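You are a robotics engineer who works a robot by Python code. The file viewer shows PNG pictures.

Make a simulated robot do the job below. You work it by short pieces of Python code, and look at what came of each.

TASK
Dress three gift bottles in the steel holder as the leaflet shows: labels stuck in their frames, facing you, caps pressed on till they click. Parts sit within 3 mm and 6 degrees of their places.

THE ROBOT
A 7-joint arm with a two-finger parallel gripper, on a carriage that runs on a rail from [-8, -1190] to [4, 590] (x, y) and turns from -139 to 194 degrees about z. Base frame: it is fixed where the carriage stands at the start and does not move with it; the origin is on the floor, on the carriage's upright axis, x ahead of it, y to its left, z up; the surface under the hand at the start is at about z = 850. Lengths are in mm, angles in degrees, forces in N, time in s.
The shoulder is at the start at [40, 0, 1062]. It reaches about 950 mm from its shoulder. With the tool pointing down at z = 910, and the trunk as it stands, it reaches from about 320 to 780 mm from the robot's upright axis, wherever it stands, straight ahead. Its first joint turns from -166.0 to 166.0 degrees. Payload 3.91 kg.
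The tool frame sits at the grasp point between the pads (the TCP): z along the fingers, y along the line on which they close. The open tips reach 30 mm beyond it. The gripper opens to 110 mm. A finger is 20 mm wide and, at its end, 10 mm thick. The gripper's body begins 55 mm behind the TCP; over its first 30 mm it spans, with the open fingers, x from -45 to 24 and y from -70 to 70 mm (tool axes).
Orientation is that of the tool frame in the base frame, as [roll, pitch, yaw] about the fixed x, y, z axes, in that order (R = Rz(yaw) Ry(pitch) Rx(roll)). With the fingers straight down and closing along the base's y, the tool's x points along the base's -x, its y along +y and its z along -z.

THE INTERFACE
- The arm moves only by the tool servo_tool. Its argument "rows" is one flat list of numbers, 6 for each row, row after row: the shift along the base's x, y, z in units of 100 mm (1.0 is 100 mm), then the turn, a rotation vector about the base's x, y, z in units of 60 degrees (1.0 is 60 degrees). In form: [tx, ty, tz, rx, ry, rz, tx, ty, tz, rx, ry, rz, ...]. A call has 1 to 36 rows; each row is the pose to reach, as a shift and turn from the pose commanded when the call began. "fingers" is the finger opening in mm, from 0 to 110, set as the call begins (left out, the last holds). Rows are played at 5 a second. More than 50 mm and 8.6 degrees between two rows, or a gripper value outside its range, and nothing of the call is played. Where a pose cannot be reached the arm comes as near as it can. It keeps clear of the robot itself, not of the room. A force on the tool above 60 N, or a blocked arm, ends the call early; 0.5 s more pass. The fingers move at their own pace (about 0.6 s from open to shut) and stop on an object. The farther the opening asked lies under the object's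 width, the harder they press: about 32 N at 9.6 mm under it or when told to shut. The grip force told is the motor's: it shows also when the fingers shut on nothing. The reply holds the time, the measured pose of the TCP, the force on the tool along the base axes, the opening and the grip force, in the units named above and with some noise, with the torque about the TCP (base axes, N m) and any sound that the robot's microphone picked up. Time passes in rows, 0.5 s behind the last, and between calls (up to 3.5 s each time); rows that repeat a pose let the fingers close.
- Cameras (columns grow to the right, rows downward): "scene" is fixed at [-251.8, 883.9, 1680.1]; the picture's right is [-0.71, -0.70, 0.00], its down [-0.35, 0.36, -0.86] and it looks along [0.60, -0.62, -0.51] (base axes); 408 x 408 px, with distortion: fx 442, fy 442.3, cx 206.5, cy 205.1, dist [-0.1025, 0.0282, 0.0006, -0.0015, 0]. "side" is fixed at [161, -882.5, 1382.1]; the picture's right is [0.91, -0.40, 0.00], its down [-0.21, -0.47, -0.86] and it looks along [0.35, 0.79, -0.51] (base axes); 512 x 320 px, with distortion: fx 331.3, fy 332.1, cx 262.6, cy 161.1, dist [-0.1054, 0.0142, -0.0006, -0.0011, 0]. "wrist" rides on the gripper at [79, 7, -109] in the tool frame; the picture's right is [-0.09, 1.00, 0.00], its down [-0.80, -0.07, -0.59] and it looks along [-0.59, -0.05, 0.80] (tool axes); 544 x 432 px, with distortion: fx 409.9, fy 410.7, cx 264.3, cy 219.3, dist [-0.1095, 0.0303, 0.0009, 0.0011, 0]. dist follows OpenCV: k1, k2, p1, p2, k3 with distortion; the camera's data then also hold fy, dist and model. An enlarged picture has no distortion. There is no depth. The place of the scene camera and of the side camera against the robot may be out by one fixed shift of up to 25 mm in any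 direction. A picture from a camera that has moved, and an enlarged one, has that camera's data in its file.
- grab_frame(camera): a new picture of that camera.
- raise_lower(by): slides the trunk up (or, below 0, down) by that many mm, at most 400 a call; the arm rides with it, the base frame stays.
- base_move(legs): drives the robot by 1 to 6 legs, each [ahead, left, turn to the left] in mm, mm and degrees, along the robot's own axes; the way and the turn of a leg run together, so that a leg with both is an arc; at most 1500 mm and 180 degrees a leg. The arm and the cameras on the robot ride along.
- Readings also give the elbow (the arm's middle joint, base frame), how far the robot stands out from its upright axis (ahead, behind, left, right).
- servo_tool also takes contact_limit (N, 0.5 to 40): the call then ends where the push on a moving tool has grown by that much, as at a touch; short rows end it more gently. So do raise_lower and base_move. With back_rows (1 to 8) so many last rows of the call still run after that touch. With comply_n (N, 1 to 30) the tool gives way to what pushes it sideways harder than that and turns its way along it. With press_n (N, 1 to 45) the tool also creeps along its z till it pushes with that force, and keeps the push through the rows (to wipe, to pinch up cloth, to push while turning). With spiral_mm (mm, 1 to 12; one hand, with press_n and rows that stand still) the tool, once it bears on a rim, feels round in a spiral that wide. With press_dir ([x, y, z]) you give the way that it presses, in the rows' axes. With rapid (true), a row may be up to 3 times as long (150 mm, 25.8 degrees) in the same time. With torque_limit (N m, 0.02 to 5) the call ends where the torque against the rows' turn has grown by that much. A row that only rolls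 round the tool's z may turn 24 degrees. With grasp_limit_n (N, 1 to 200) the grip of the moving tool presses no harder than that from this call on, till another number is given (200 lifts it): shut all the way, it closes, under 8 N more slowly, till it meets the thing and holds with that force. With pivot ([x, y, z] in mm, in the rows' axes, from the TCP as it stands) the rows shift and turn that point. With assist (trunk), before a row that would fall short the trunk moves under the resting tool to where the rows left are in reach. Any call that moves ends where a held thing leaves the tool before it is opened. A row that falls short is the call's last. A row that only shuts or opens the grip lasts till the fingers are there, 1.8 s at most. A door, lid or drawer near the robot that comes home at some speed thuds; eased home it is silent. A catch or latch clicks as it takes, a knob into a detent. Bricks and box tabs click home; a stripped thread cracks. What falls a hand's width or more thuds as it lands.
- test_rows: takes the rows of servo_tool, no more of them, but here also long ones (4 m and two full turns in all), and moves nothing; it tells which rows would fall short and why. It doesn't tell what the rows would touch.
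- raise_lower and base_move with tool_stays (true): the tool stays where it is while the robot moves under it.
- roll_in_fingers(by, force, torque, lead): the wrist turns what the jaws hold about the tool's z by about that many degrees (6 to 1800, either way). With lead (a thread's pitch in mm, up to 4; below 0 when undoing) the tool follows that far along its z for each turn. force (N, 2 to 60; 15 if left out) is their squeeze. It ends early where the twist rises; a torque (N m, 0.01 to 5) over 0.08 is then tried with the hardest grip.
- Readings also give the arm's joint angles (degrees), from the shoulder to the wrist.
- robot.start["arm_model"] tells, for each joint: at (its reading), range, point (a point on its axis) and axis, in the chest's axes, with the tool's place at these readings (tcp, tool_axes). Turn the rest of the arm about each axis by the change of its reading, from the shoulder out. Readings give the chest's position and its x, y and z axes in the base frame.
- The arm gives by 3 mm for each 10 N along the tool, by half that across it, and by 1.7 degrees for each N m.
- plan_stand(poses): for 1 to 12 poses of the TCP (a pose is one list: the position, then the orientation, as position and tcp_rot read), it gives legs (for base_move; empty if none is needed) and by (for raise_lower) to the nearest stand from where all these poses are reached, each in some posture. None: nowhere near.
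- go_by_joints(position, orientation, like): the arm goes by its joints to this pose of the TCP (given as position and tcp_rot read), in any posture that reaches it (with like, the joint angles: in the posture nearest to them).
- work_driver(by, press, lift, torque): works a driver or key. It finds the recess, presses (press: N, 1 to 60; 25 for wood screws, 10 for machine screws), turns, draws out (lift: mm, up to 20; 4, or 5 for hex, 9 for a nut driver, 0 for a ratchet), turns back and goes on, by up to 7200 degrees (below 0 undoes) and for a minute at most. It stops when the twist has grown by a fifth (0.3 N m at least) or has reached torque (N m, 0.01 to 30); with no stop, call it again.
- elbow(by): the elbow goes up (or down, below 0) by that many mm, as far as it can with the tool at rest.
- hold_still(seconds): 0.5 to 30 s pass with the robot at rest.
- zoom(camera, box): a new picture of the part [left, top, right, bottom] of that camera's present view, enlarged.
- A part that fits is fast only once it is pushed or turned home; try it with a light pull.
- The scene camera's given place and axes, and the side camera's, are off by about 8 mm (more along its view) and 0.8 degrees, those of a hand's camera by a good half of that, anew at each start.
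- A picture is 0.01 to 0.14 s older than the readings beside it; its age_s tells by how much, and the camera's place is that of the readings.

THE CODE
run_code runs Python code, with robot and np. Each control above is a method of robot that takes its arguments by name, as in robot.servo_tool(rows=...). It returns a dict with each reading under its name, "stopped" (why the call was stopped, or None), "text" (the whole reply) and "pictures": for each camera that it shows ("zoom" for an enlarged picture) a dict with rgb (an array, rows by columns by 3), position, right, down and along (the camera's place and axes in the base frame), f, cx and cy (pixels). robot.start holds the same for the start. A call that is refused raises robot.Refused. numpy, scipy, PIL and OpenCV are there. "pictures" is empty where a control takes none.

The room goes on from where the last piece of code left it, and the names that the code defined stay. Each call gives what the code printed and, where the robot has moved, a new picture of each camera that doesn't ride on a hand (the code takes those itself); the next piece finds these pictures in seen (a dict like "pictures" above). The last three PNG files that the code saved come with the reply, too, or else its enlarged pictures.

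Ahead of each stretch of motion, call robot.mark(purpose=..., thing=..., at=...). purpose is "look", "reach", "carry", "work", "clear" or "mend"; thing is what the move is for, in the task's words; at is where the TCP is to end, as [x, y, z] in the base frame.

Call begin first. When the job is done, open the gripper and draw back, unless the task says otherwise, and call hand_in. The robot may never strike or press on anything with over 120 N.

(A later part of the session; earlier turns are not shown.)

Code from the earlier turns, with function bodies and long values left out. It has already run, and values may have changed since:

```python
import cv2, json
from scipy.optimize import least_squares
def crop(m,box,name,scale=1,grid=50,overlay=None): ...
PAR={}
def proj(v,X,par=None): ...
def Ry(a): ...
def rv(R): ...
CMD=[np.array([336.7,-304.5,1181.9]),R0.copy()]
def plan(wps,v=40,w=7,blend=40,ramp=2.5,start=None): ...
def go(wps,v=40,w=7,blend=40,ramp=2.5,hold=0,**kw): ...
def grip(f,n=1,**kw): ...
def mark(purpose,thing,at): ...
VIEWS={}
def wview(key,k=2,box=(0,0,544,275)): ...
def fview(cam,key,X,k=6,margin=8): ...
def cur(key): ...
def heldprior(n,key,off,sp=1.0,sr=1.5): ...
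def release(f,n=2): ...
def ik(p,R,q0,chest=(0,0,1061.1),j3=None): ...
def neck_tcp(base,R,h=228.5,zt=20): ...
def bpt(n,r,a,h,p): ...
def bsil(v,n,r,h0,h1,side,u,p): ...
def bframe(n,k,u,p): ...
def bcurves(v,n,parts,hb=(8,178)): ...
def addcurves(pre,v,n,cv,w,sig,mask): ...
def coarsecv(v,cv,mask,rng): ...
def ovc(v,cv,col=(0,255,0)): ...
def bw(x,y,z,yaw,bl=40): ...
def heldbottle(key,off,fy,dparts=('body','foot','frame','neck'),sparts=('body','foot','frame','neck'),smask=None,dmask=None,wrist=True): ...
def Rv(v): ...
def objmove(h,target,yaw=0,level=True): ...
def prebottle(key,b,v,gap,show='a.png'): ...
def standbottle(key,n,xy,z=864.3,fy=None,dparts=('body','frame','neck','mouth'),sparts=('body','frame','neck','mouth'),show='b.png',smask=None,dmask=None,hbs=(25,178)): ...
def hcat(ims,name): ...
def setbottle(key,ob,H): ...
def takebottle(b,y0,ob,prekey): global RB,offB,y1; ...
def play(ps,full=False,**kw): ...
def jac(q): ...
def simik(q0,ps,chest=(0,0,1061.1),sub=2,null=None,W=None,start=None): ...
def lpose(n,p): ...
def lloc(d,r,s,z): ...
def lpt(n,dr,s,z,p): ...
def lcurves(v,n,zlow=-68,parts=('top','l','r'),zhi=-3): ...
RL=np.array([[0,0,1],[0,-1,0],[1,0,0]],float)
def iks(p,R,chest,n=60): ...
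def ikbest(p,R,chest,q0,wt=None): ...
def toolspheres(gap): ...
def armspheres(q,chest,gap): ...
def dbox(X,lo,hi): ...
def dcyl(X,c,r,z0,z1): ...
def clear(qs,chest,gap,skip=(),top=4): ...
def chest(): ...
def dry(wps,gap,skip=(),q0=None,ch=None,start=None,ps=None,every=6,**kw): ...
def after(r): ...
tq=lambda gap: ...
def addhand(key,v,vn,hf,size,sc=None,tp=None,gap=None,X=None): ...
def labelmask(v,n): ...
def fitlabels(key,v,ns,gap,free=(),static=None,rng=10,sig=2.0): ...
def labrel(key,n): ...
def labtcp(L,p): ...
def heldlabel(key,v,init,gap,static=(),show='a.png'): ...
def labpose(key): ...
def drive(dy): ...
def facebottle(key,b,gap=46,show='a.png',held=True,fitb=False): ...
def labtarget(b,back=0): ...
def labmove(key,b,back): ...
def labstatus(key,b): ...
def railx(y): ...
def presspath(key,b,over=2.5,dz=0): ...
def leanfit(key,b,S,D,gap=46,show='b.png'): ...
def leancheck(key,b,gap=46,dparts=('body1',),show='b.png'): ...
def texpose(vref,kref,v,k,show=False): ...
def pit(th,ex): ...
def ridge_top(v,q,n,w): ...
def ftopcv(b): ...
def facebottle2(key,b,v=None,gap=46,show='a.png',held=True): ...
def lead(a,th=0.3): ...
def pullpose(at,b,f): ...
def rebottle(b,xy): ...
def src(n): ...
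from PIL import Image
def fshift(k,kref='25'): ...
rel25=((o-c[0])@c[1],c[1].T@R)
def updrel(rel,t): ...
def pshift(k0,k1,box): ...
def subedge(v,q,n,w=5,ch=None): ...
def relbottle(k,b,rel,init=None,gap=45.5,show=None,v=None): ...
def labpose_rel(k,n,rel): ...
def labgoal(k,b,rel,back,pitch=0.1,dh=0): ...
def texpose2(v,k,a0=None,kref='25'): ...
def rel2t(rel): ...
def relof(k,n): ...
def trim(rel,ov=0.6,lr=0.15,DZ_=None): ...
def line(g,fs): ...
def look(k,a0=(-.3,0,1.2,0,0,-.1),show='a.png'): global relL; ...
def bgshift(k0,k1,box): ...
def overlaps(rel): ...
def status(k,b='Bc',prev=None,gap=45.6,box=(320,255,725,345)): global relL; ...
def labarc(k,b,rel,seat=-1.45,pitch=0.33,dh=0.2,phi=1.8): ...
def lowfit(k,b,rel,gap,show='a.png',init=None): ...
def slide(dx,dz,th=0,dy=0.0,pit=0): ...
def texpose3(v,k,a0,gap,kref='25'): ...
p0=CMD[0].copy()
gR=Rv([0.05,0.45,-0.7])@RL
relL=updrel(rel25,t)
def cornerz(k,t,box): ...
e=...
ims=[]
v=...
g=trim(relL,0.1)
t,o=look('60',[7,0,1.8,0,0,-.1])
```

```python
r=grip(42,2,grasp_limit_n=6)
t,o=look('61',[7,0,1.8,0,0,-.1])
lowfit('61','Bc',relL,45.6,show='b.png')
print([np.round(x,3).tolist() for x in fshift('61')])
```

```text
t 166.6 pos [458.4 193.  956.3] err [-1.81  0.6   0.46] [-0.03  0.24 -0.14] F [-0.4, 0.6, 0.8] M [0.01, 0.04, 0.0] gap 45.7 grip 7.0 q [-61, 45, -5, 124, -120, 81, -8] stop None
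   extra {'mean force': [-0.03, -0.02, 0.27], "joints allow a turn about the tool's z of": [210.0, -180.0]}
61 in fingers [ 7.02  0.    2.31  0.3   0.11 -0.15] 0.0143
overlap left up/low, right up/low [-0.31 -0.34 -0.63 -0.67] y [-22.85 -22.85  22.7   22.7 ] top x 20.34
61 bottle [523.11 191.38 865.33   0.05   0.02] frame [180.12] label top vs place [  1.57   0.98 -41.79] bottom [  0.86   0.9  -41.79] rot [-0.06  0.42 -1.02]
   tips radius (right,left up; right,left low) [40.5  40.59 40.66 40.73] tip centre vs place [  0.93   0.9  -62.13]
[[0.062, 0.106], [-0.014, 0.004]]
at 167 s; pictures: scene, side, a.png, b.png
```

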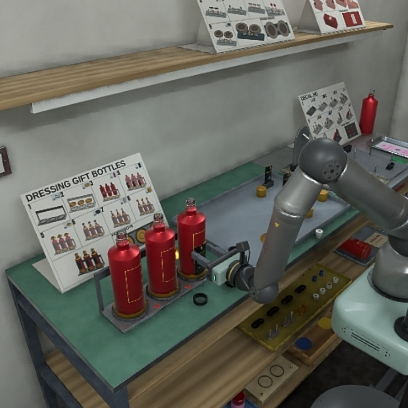

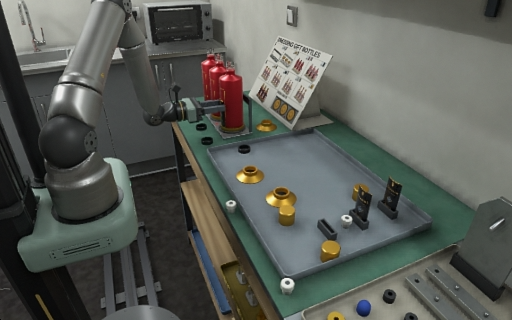

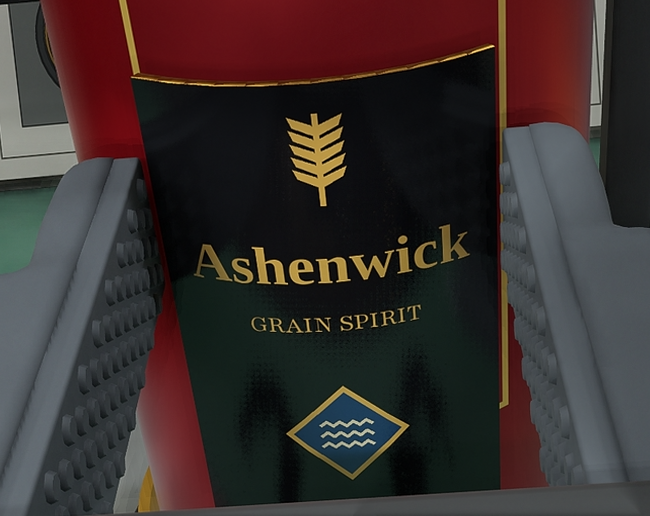

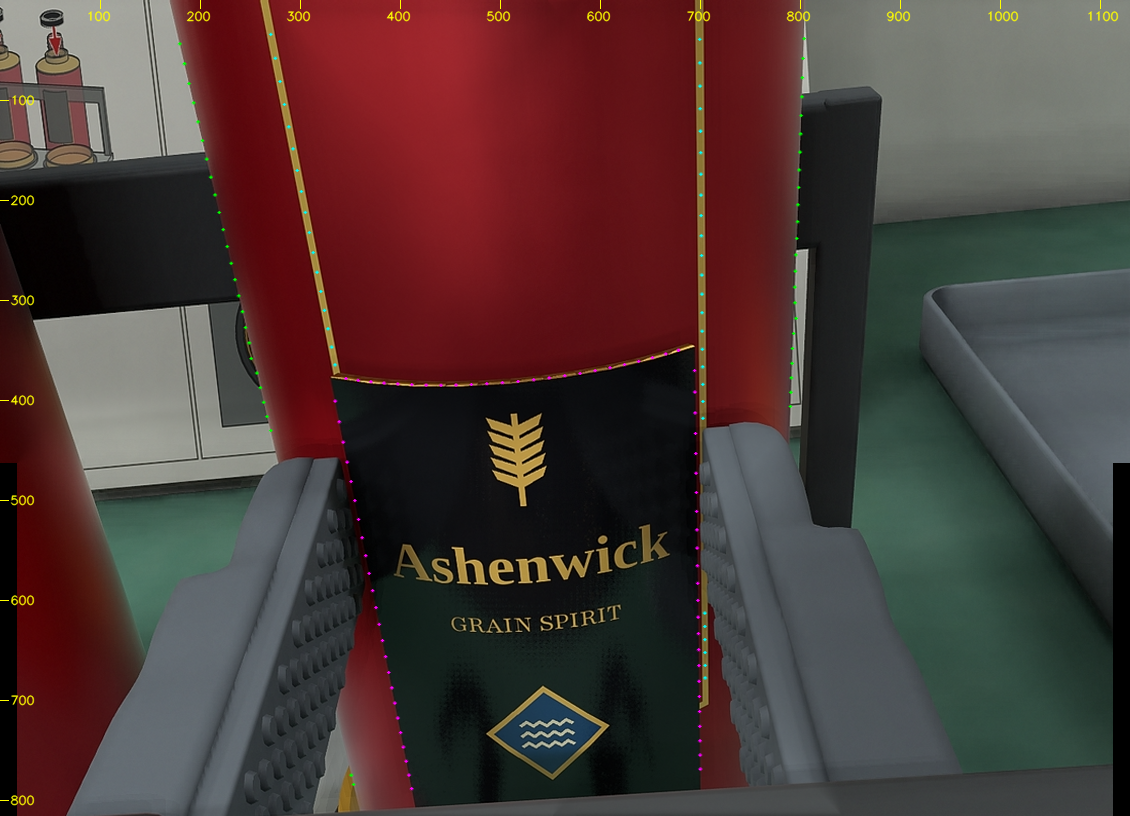

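```python
g=(CMD[0]+[-3.0,0.3,0.6],CMD[1].copy())
mark('mend','label 1: lift it off the bottle',g[0])
r=play(line(g,(0.3,0.65,1,1,1,1)))
t,o=look('62',[7,0,2.3,0.3,0.1,-.1],show=None)
lowfit('62','Bc',relL,45.6,show='b.png')
leancheck('62','Bc',show=None)
```

```text
t 167.9 pos [457.2 193.3 958. ] err [-0.01  0.6   1.56] [-0.03  0.24 -0.14] F [0.0, 0.6, -0.4] M [-0.02, 0.0, 0.02] gap 45.7 grip 7.3 q [-61, 45, -4, 124, -119, 81, -8] stop None
   extra {'mean force': [0.21, -0.04, 0.28], "joints allow a turn about the tool's z of": [210.0, -180.0]}
62 in fingers [ 7.02 -0.    2.3   0.31  0.17 -0.15] 0.0129
overlap left up/low, right up/low [-0.29 -0.35 -0.62 -0.68] y [-22.85 -22.85  22.69  22.69] top x 20.34
62 bottle [522.66 190.84 865.33  -0.01   0.1 ] frame [180.06] label top vs place [ -0.39   1.62 -40.83] bottom [ -0.9    1.55 -40.82] rot [-0.05  0.31 -0.95]
   tips radius (right,left up; right,left low) [41.79 42.55 41.94 42.68] tip centre vs place [ -0.98   1.54 -61.16]
Bc62 [522.93 190.74 864.98  -0.03   0.22] was [522.9  191.45 865.33  -0.     0.  ]
at 168 s; pictures: scene, side, b.png
```

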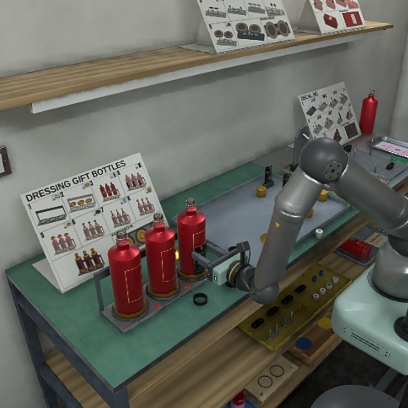

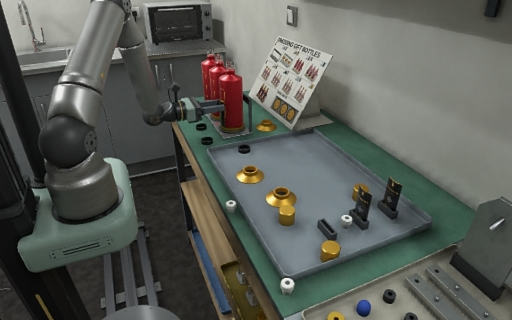

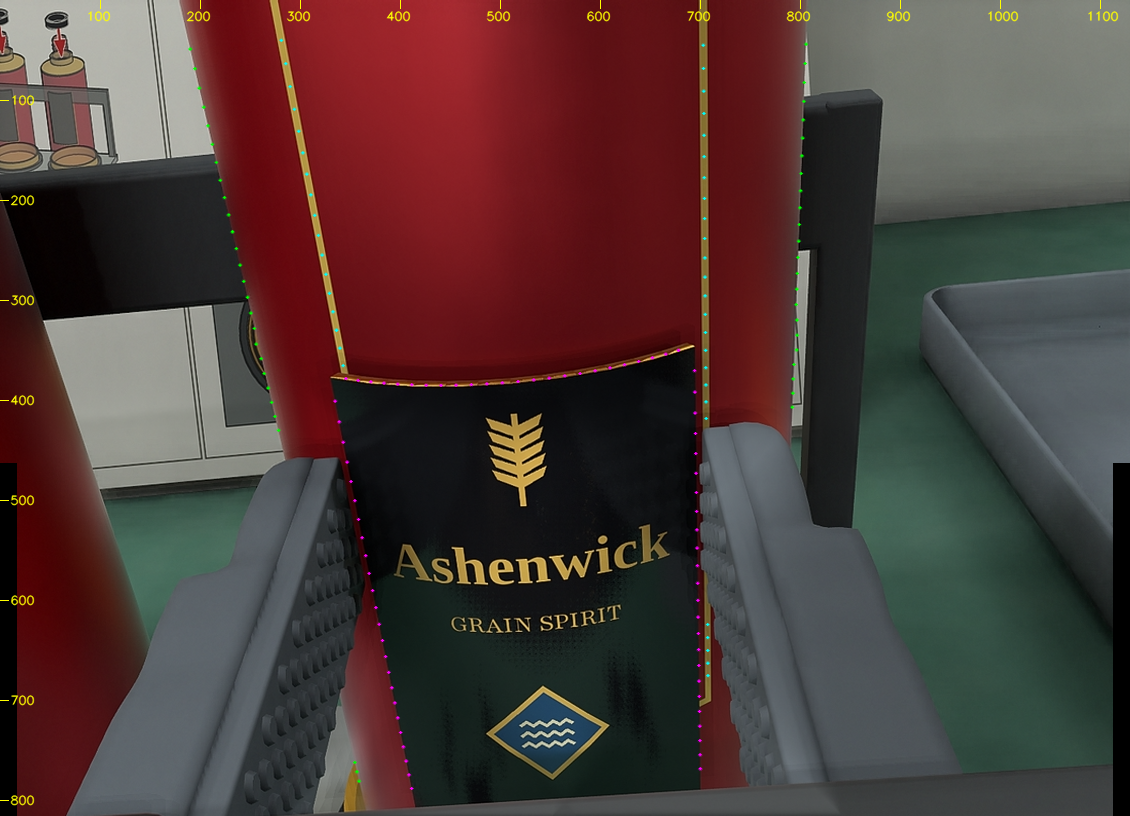

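```python
r=grip(38,2,grasp_limit_n=15)
t,o=look('63',[7,0,2.3,0.3,0.1,-.1])
print([np.round(x,3).tolist() for x in fshift('63')])
```

```text
t 168.7 pos [457.2 193.2 957.9] err [-0.01  0.5   1.46] [-0.04  0.24 -0.24] F [0.5, 0.0, -0.1] M [0.0, 0.01, -0.02] gap 45.1 grip 16.2 q [-61, 45, -4, 124, -119, 81, -8] stop None
   extra {'mean force': [0.18, -0.28, 0.07], "joints allow a turn about the tool's z of": [210.0, -180.0]}
63 in fingers [ 7.02  0.    2.3   0.31  0.17 -0.15] 0.013
overlap left up/low, right up/low [-0.3  -0.36 -0.62 -0.68] y [-22.85 -22.85  22.7   22.7 ] top x 20.34
[[-0.116, 0.162], [0.155, 0.018]]
at 169 s; pictures: scene, side, a.png
```

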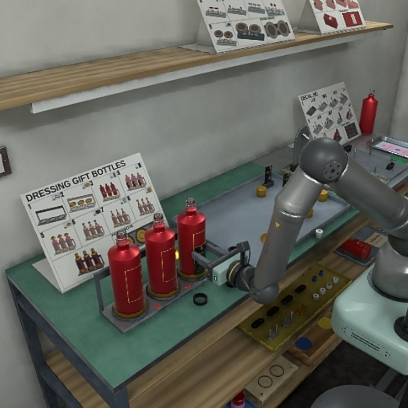

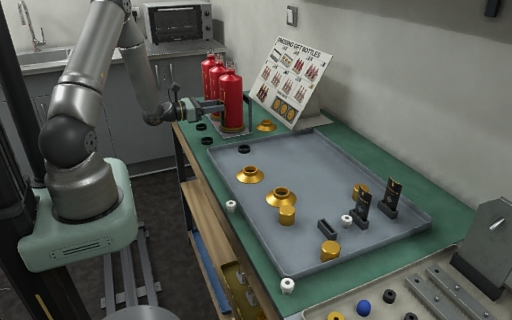

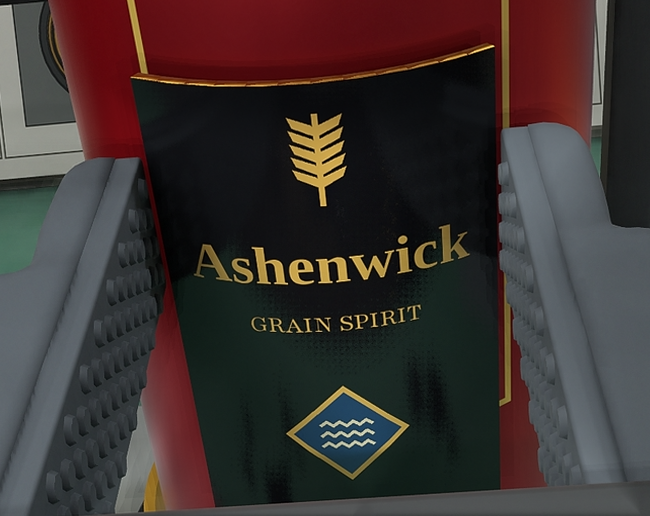

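```python
rebottle('Bc',[522.9,190.8]); PAR['fBc'][0]=179.6
p0=CMD[0].copy(); gR=Rv([0.05,0.0,0.7])@CMD[1]
tgt=p0+[-1.4,-1.8,41.0]
mark('mend','label 1: back up to its frame',tgt)
r=go([(p0+[-3.5,-1,9],gR,4),(tgt+[-2.2,0,-4],gR,4),(tgt,gR)],v=10,ramp=2.5)
status('64',gap=45.1,box=(320,320,725,410))
```

```text
t 170.6 pos [456.3 191.3 999.1] err [0.49 0.4  1.66] [-0.09  0.24 -0.34] F [0.6, -0.4, -0.3] M [0.0, 0.01, 0.01] gap 45.1 grip 15.7 q [-62, 38, -5, 127, -120, 79, -12] stop None
   extra {"joints allow a turn about the tool's z of": [210.0, -170.0]}
in fingers [ 7.03  0.    2.28  0.31  0.19 -0.15] 0.01
overlap left up/low, right up/low [-0.28 -0.34 -0.61 -0.67] y [-22.85 -22.85  22.7   22.7 ] top x 20.35
64 tips up/low [3.78 3.63 3.96 3.8 ] label top [1.9  2.38 2.11] bottom [2.49 3.03 2.64] top h 152.61 rel rot [-0.03  0.39 -0.38]
at 171 s; pictures: scene, side, b.png, a.png
```

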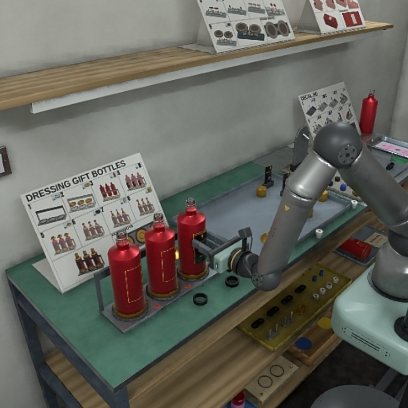

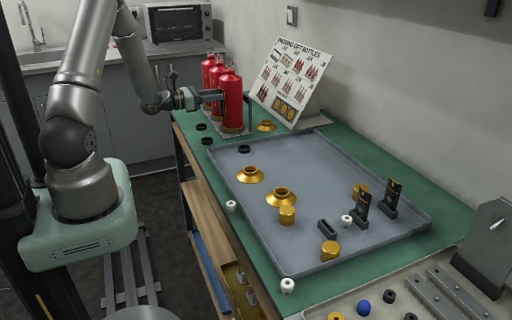

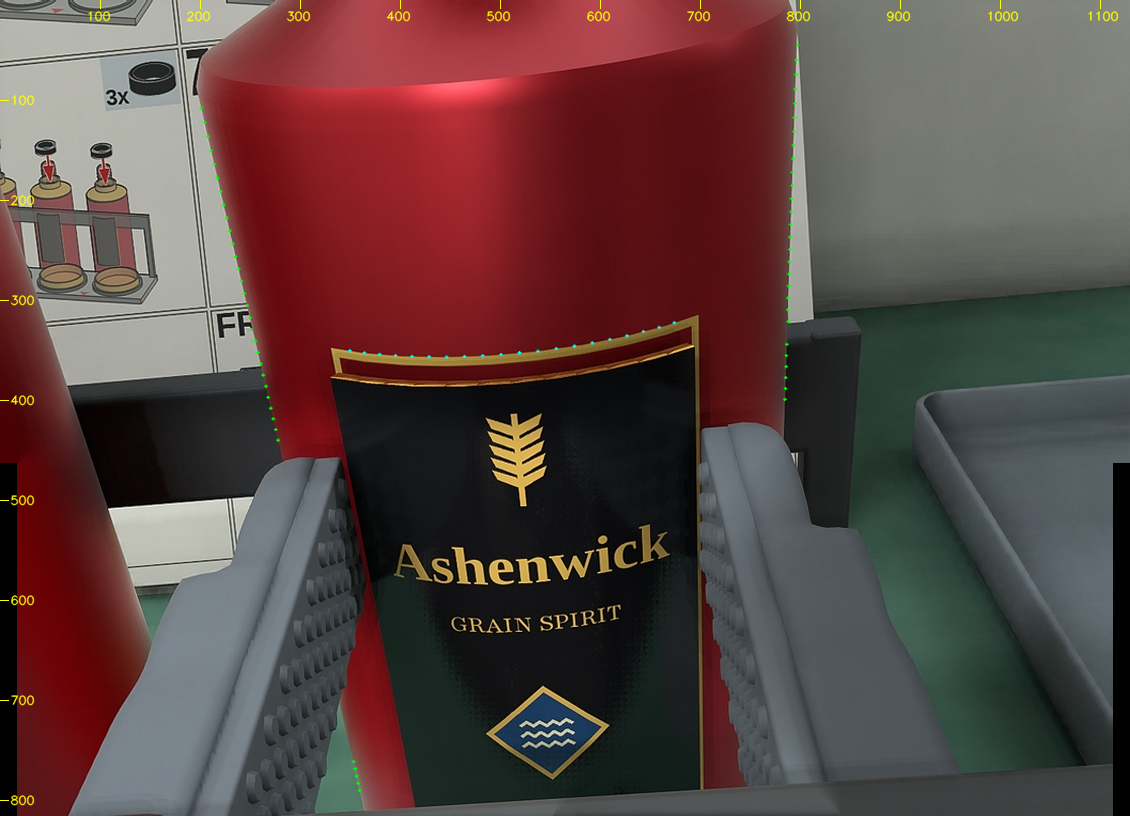

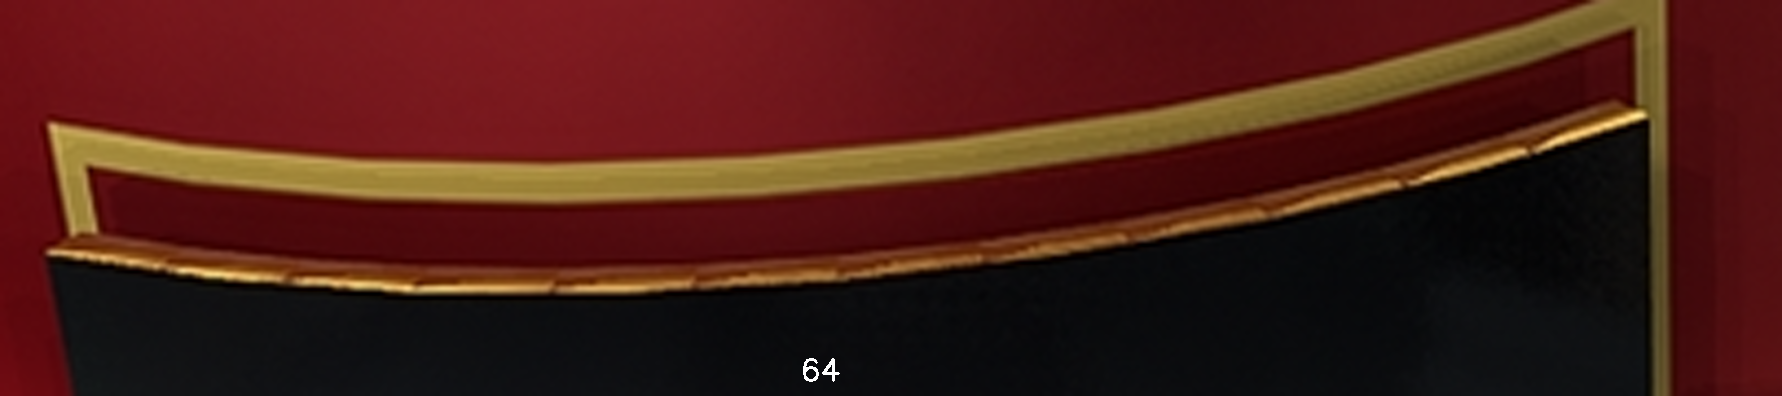

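```python
at=labarc('64','Bc',relL); phi=1.55
ps=[at(0,-2.4),at(0,-1.2),at(0,-0.3),at(0,0.5),at(phi*.33,.7),at(phi*.66,.9),at(phi,1.1),at(phi,2.4),at(phi,3.8),at(phi,5.2),at(phi,6.0)]
ps+=[ps[-1]]*5
mark('work','label 1: press it on',ps[-1][0])
r=play(ps)
def leanstatus(k,b,gap,prev=None,box=(320,320,725,410),lean=1.55):
    global relL
    v=wview(k,3,(95,0,450,260))
    t,e=texpose2(v,k,rel2t(relL)); print('in fingers',t,round(float(e),4)); relL=updrel(rel25,t); overlaps(relL)
    c=cur(k); lo=c[0]+c[1]@relL[0]; init=np.r_[lo[0]+33.1-152.6*np.sin(np.radians(lean)),lo[1]-0.3,lo[2]-152.6-33*np.radians(lean),0,lean]
    relbottle(k,b,relL,init,gap=gap,show='b.png')
    ims=[]
    for kk in ([prev] if prev else [])+[k]:
        im=crop(VIEWS['W'+kk],box,None,4.4,0); cv2.putText(im,kk,(800,380),0,1,(255,255,255),2); ims.append(im)
    Image.fromarray(np.vstack(ims)).save('a.png')
leanstatus('65','Bc',45.1)
```

```text
seat [ 3.86 -0.19  0.11] [ 0.03 -0.06 -0.02] piv [562.81 190.08 864.89]
t 173.8 pos [ 463.3  192.3 1000.5] err [-6.    1.65  0.4 ] [ 0.14 -0.06  0.07] F [-13.9, 0.2, 1.3] M [0.02, -0.01, 0.02] gap 45.1 grip 15.7 q [-60, 37, -5, 126, -121, 77, -12] stop None
   extra {'mean force': [-13.42, -0.17, 0.49], "joints allow a turn about the tool's z of": [220.0, -180.0]}
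in fingers [ 6.97  0.02  1.56 -0.42 -0.15 -0.11] 0.0107
overlap left up/low, right up/low [0.14 0.19 0.39 0.44] y [-22.82 -22.84  22.72  22.7 ] top x 20.29
65 tips up/low [-0.17 -0.23 -0.11 -0.11] label top [-1.17 -1.56 -1.42] bottom [-0.73 -0.8  -0.61] top h 152.7 rel rot [ 0.2   0.45 -0.75]
at 174 s; pictures: scene, side, b.png, a.png
```

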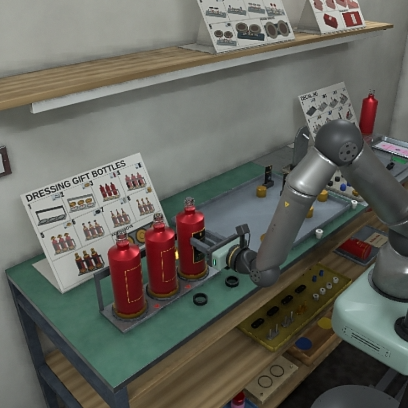

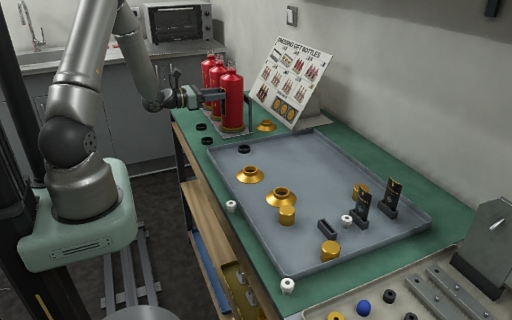

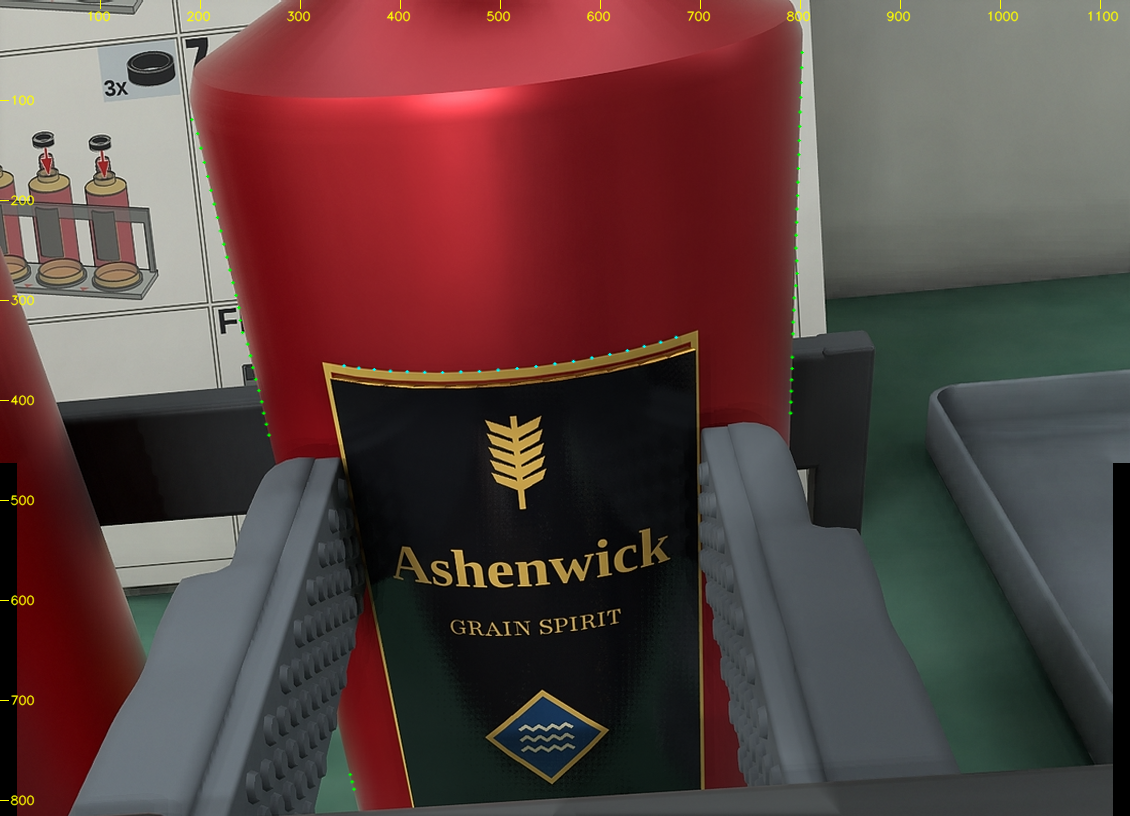

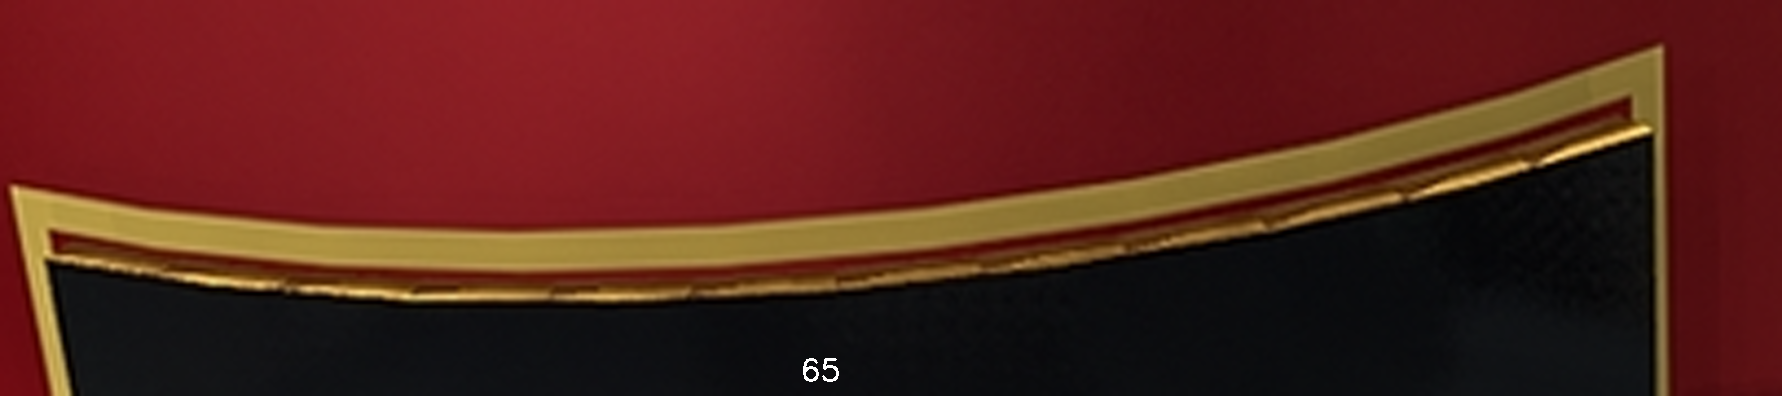

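```python
ps=[at(phi,4.2),at(phi,2.4),at(phi*.7,1.6),at(phi*.35,1.4),at(0.2,1.3)]
ps+=[ps[-1]]*2
mark('work','label 1: ease off',ps[-1][0])
r=play(ps)
status('66',prev='65',gap=45.1,box=(320,320,725,410))
leancheck('66','Bc',show=None)
```

```text
t 175.3 pos [461.7 191.  998.5] err [0.26 0.31 0.6 ] [0.24 0.13 0.17] F [-1.1, 0.6, -0.9] M [-0.01, 0.04, -0.01] gap 45.1 grip 15.7 q [-61, 38, -5, 127, -121, 79, -11] stop None
   extra {'mean force': [-1.36, 0.45, -0.35], "joints allow a turn about the tool's z of": [220.0, -170.0]}
in fingers [ 6.98  0.02  1.53 -0.41 -0.12 -0.1 ] 0.0103
overlap left up/low, right up/low [0.18 0.22 0.42 0.46] y [-22.83 -22.85  22.71  22.7 ] top x 20.3
66 tips up/low [-0.08 -0.27 -0.02 -0.1 ] label top [-1.08 -1.53 -1.46] bottom [-0.63 -0.64 -0.43] top h 152.52 rel rot [ 0.31  0.53 -0.6 ]
Bc66 [523.27 191.33 865.15   0.24   0.44] was [522.9  190.8  865.33  -0.     0.  ]
at 175 s; pictures: scene, side, b.png, a.png
```

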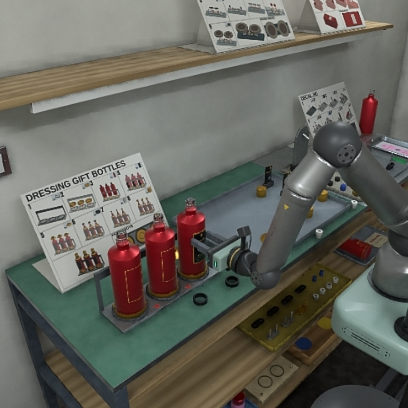

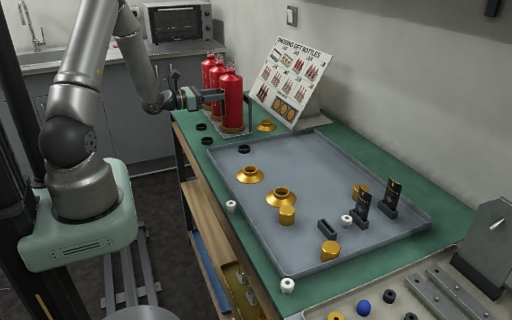

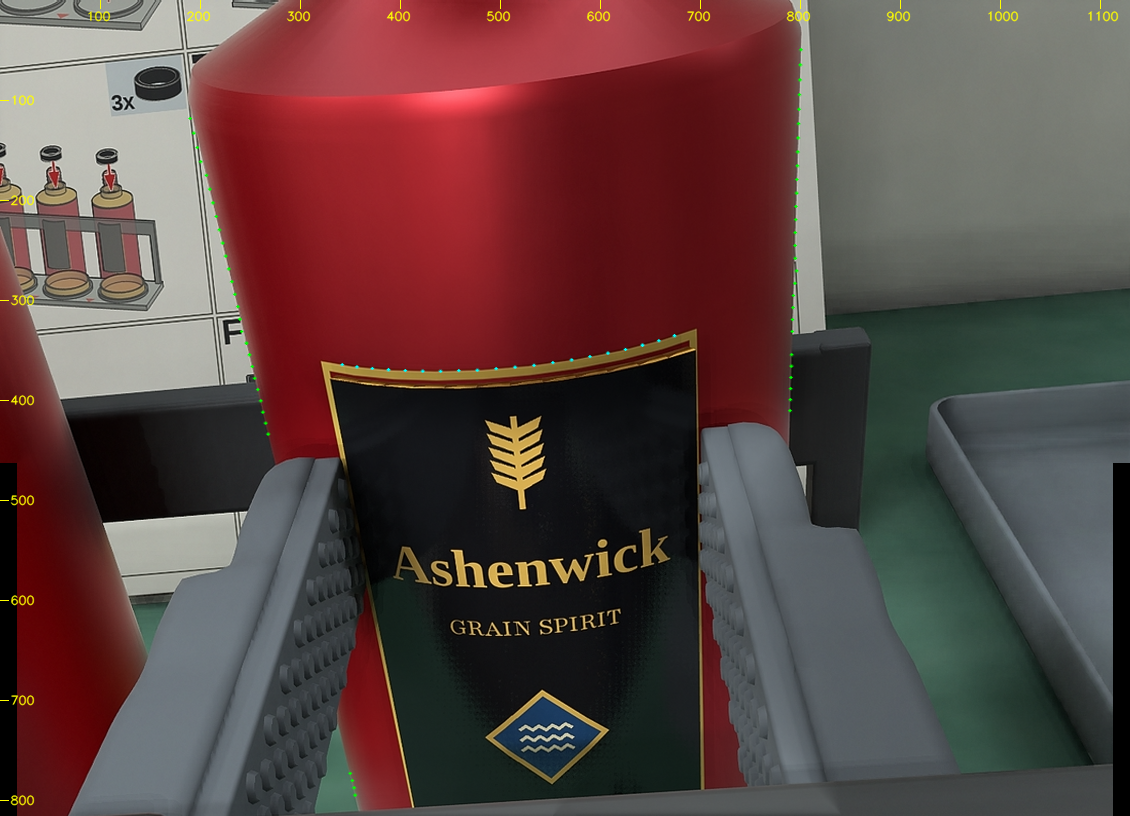

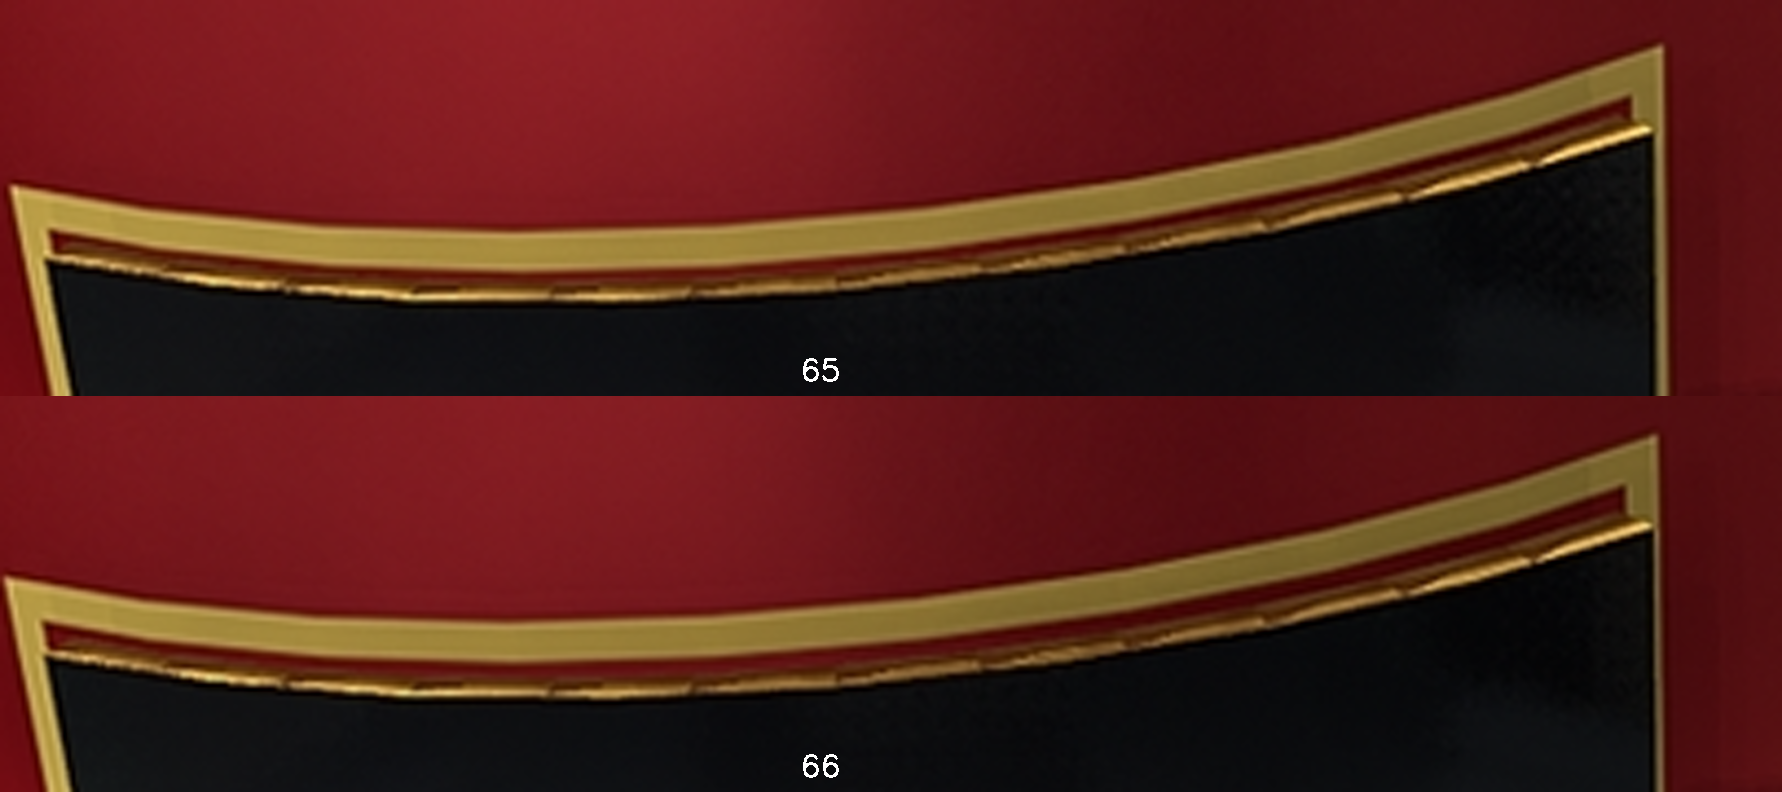

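```python
g=(CMD[0]+[-2.6,0,-0.25],Ry(-0.35)@CMD[1])
mark('work','light pull on the label',g[0])
r=play(line(g,(0.25,0.5,0.75,1,1,1,1)))
status('67',prev='66',gap=45.1,box=(320,320,725,410))
leancheck('67','Bc',show=None)
```

```text
t 176.8 pos [460.  191.  998.9] err [1.16 0.31 1.25] [ 0.01  0.14 -0.12] F [0.4, 0.4, 0.0] M [0.04, 0.01, -0.01] gap 45.1 grip 15.3 q [-61, 38, -5, 127, -120, 79, -11] stop None
   extra {'mean force': [0.03, 0.0, -0.17], "joints allow a turn about the tool's z of": [210.0, -170.0]}
in fingers [ 6.98  0.02  1.53 -0.41 -0.12 -0.1 ] 0.0103
overlap left up/low, right up/low [0.17 0.21 0.41 0.45] y [-22.83 -22.85  22.72  22.7 ] top x 20.3
67 tips up/low [1.51 0.48 1.58 0.61] label top [ 0.52 -0.1  -0.69] bottom [0.97 0.67 0.15] top h 152.84 rel rot [ 0.21  0.46 -0.86]
Bc67 [523.44 191.47 865.05   0.11   0.04] was [522.9  190.8  865.33  -0.     0.  ]
at 177 s; pictures: scene, side, b.png, a.png
```

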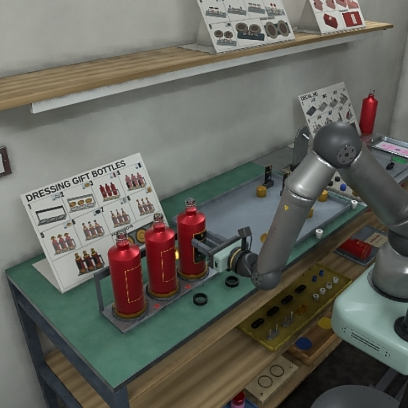

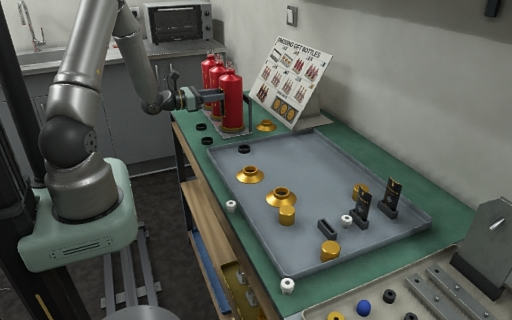

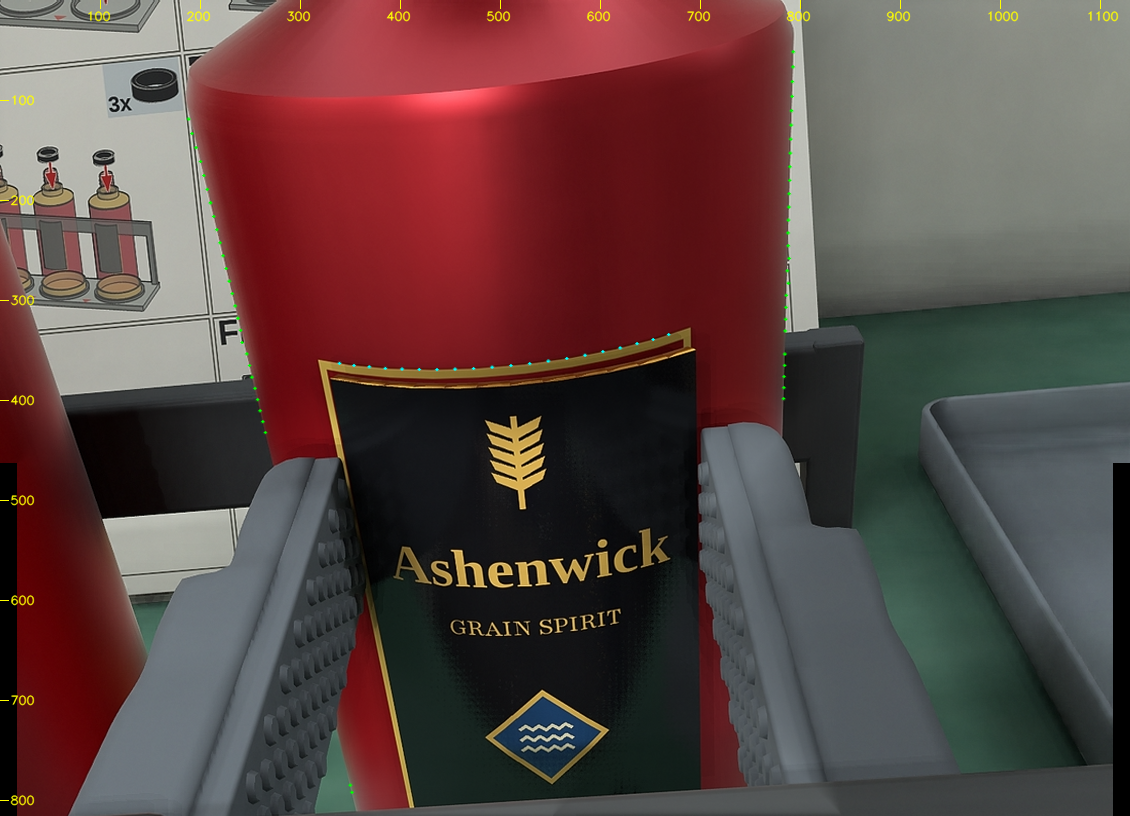

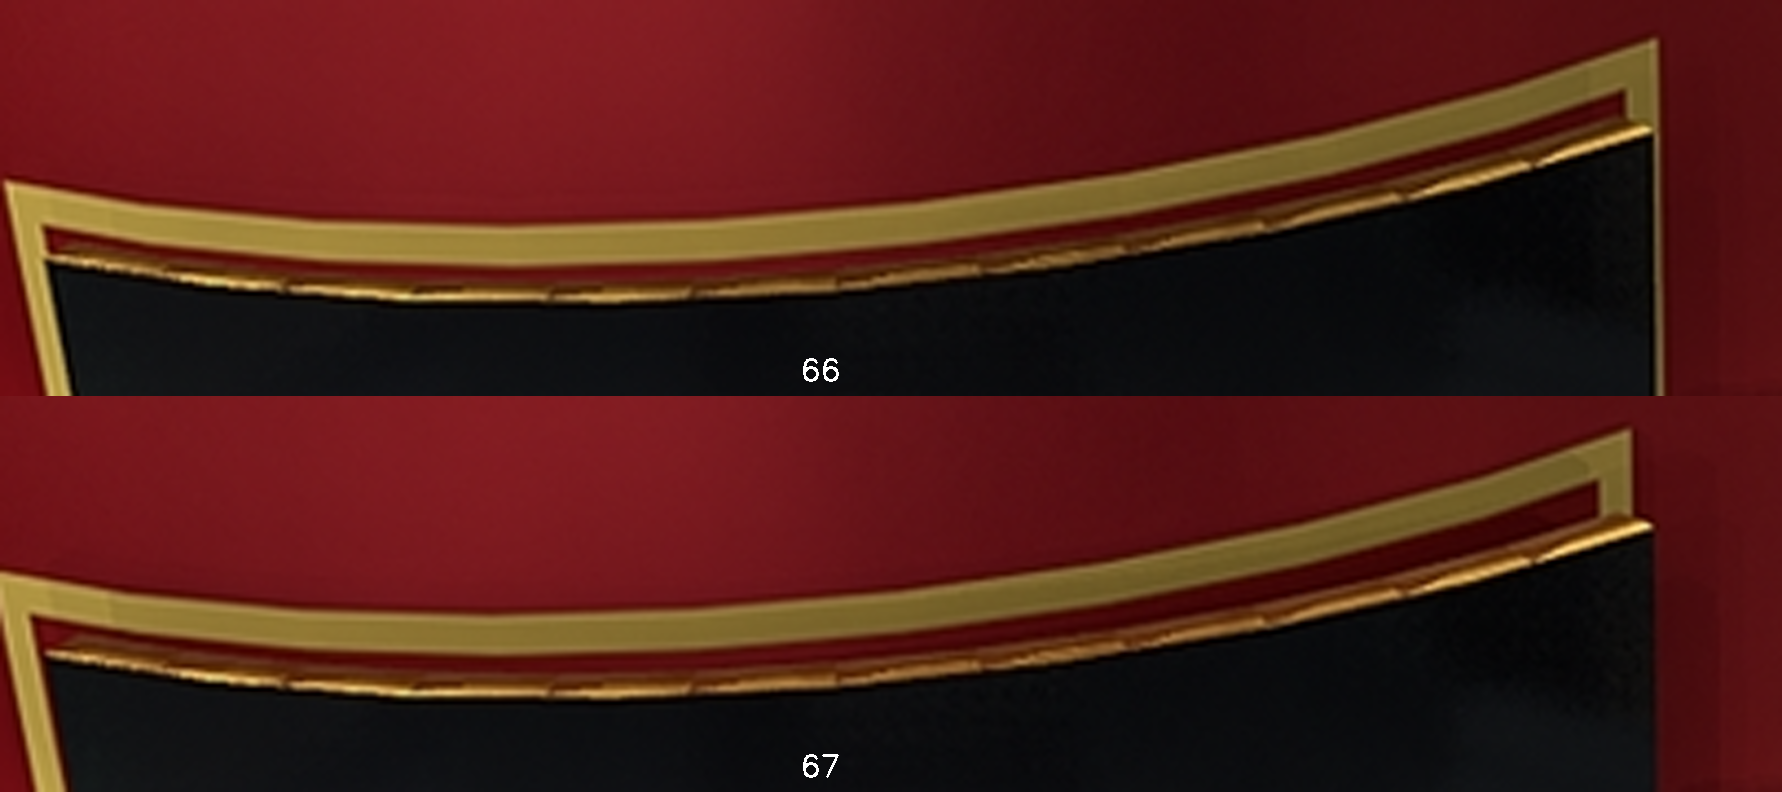

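```python
g=labgoal('67','Bc',relL,-1.45,1.1,0.1); print(g[0]-CMD[0],rv(g[1]@CMD[1].T))
gp,gR=g; tgt=gp-[3.2,0,0]
mark('mend','label 1: lift clear and set on again',tgt)
ps=plan([(gp-[32,0,0],gR,0)],v=14,ramp=2)
ps+=plan([(tgt,gR)],v=10,ramp=2.5,start=ps[-1])
r=play(ps,grasp_limit_n=3.0)
status('68',gap=45.7,box=(320,320,725,410))
```

```text
[1.14 0.5  0.16] [-0.2   0.64  0.46]
t 179.4 pos [457.1 190.1 998.4] err [ 0.33 -1.09  0.58] [ 0.02 -0.   -0.19] F [0.2, 0.0, -0.6] M [0.03, 0.03, -0.07] gap 45.6 grip 4.1 q [-61, 38, -5, 127, -121, 79, -11] stop None
   extra {"joints allow a turn about the tool's z of": [210.0, -170.0]}
in fingers [ 6.98  0.02  1.52 -0.41 -0.11 -0.1 ] 0.0102
overlap left up/low, right up/low [0.18 0.22 0.42 0.46] y [-22.83 -22.84  22.72  22.7 ] top x 20.3
68 tips up/low [3.19 2.8  3.42 3.  ] label top [1.97 2.02 1.44] bottom [3.18 3.43 2.62] top h 151.91 rel rot [-0.02  0.84 -0.5 ]
at 179 s; pictures: scene, side, b.png, a.png
```

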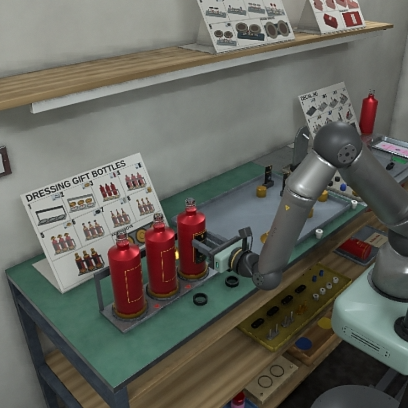

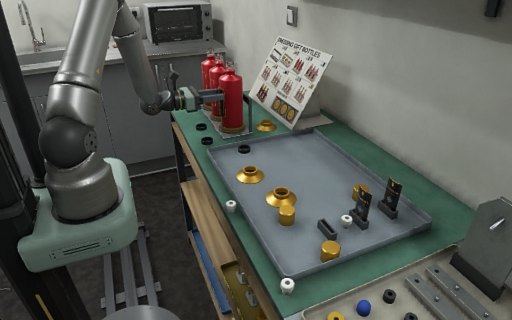

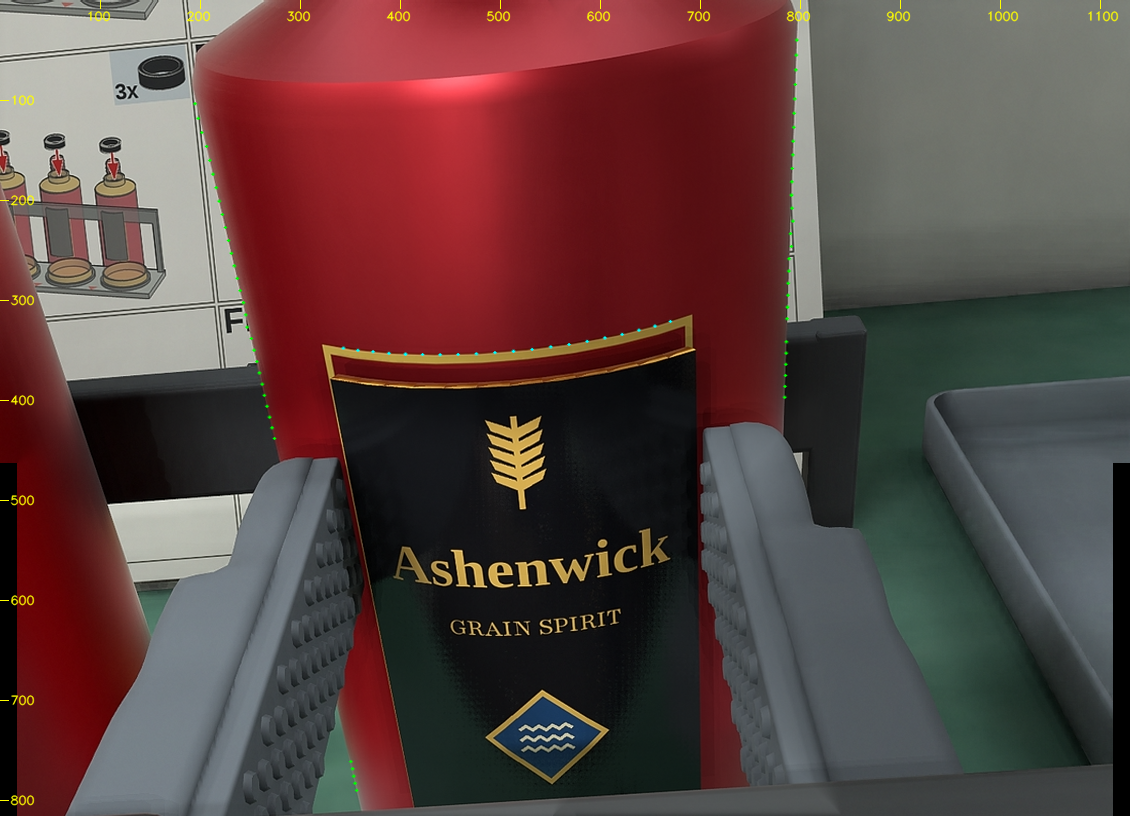

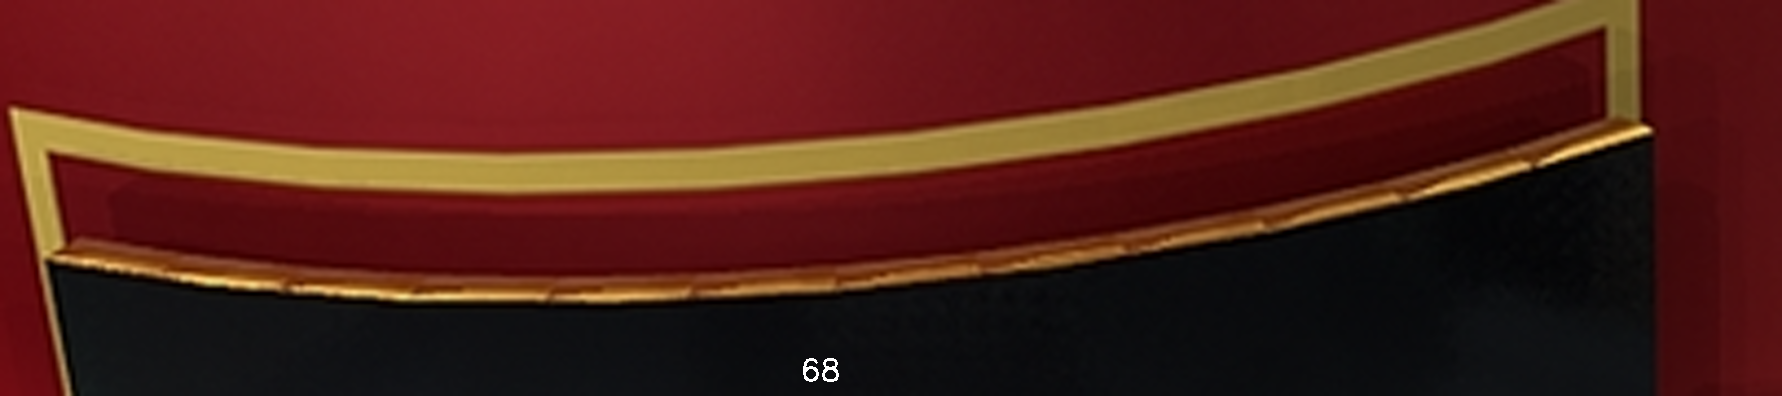

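```python
g=labgoal('68','Bc',relL,-1.45,1.0,0.2); print(g[0]-CMD[0],rv(g[1]@CMD[1].T))
gp=g[0]+[0.6,0,0]; gR=g[1]
ps=[(gp-[d,0,0],gR) for d in (3.0,2.1,1.4,0.9,0.5,0.2,0,0,0,0)]
mark('work','label 1: set it on lightly',gp)
r=play(ps)
status('69',prev='68',gap=45.7,box=(320,320,725,410))
leancheck('69','Bc',show=None)
```

```text
[3.43 0.37 0.97] [0.03 0.16 0.1 ]
t 181.5 pos [460.1 191.8 998.7] err [-0.7   0.24 -0.09] [ 0.01 -0.36 -0.39] F [-1.1, 0.0, -0.7] M [-0.01, -0.05, -0.03] gap 45.6 grip 4.9 q [-61, 38, -5, 127, -121, 79, -12] stop None
   extra {'mean force': [-1.25, -0.2, 0.18], "joints allow a turn about the tool's z of": [220.0, -170.0]}
in fingers [ 6.97  0.02  1.51 -0.36  0.08 -0.1 ] 0.0101
overlap left up/low, right up/low [0.22 0.19 0.43 0.4 ] y [-22.83 -22.85  22.72  22.7 ] top x 20.29
69 tips up/low [-0.25  0.1  -0.09  0.24] label top [-1.42 -1.57 -1.18] bottom [-0.81 -0.82 -0.56] top h 153.23 rel rot [ 0.    0.44 -0.48]
Bc69 [523.18 191.22 865.13   0.08   0.15] was [522.9  190.8  865.33  -0.     0.  ]
at 182 s; pictures: scene, side, b.png, a.png
```

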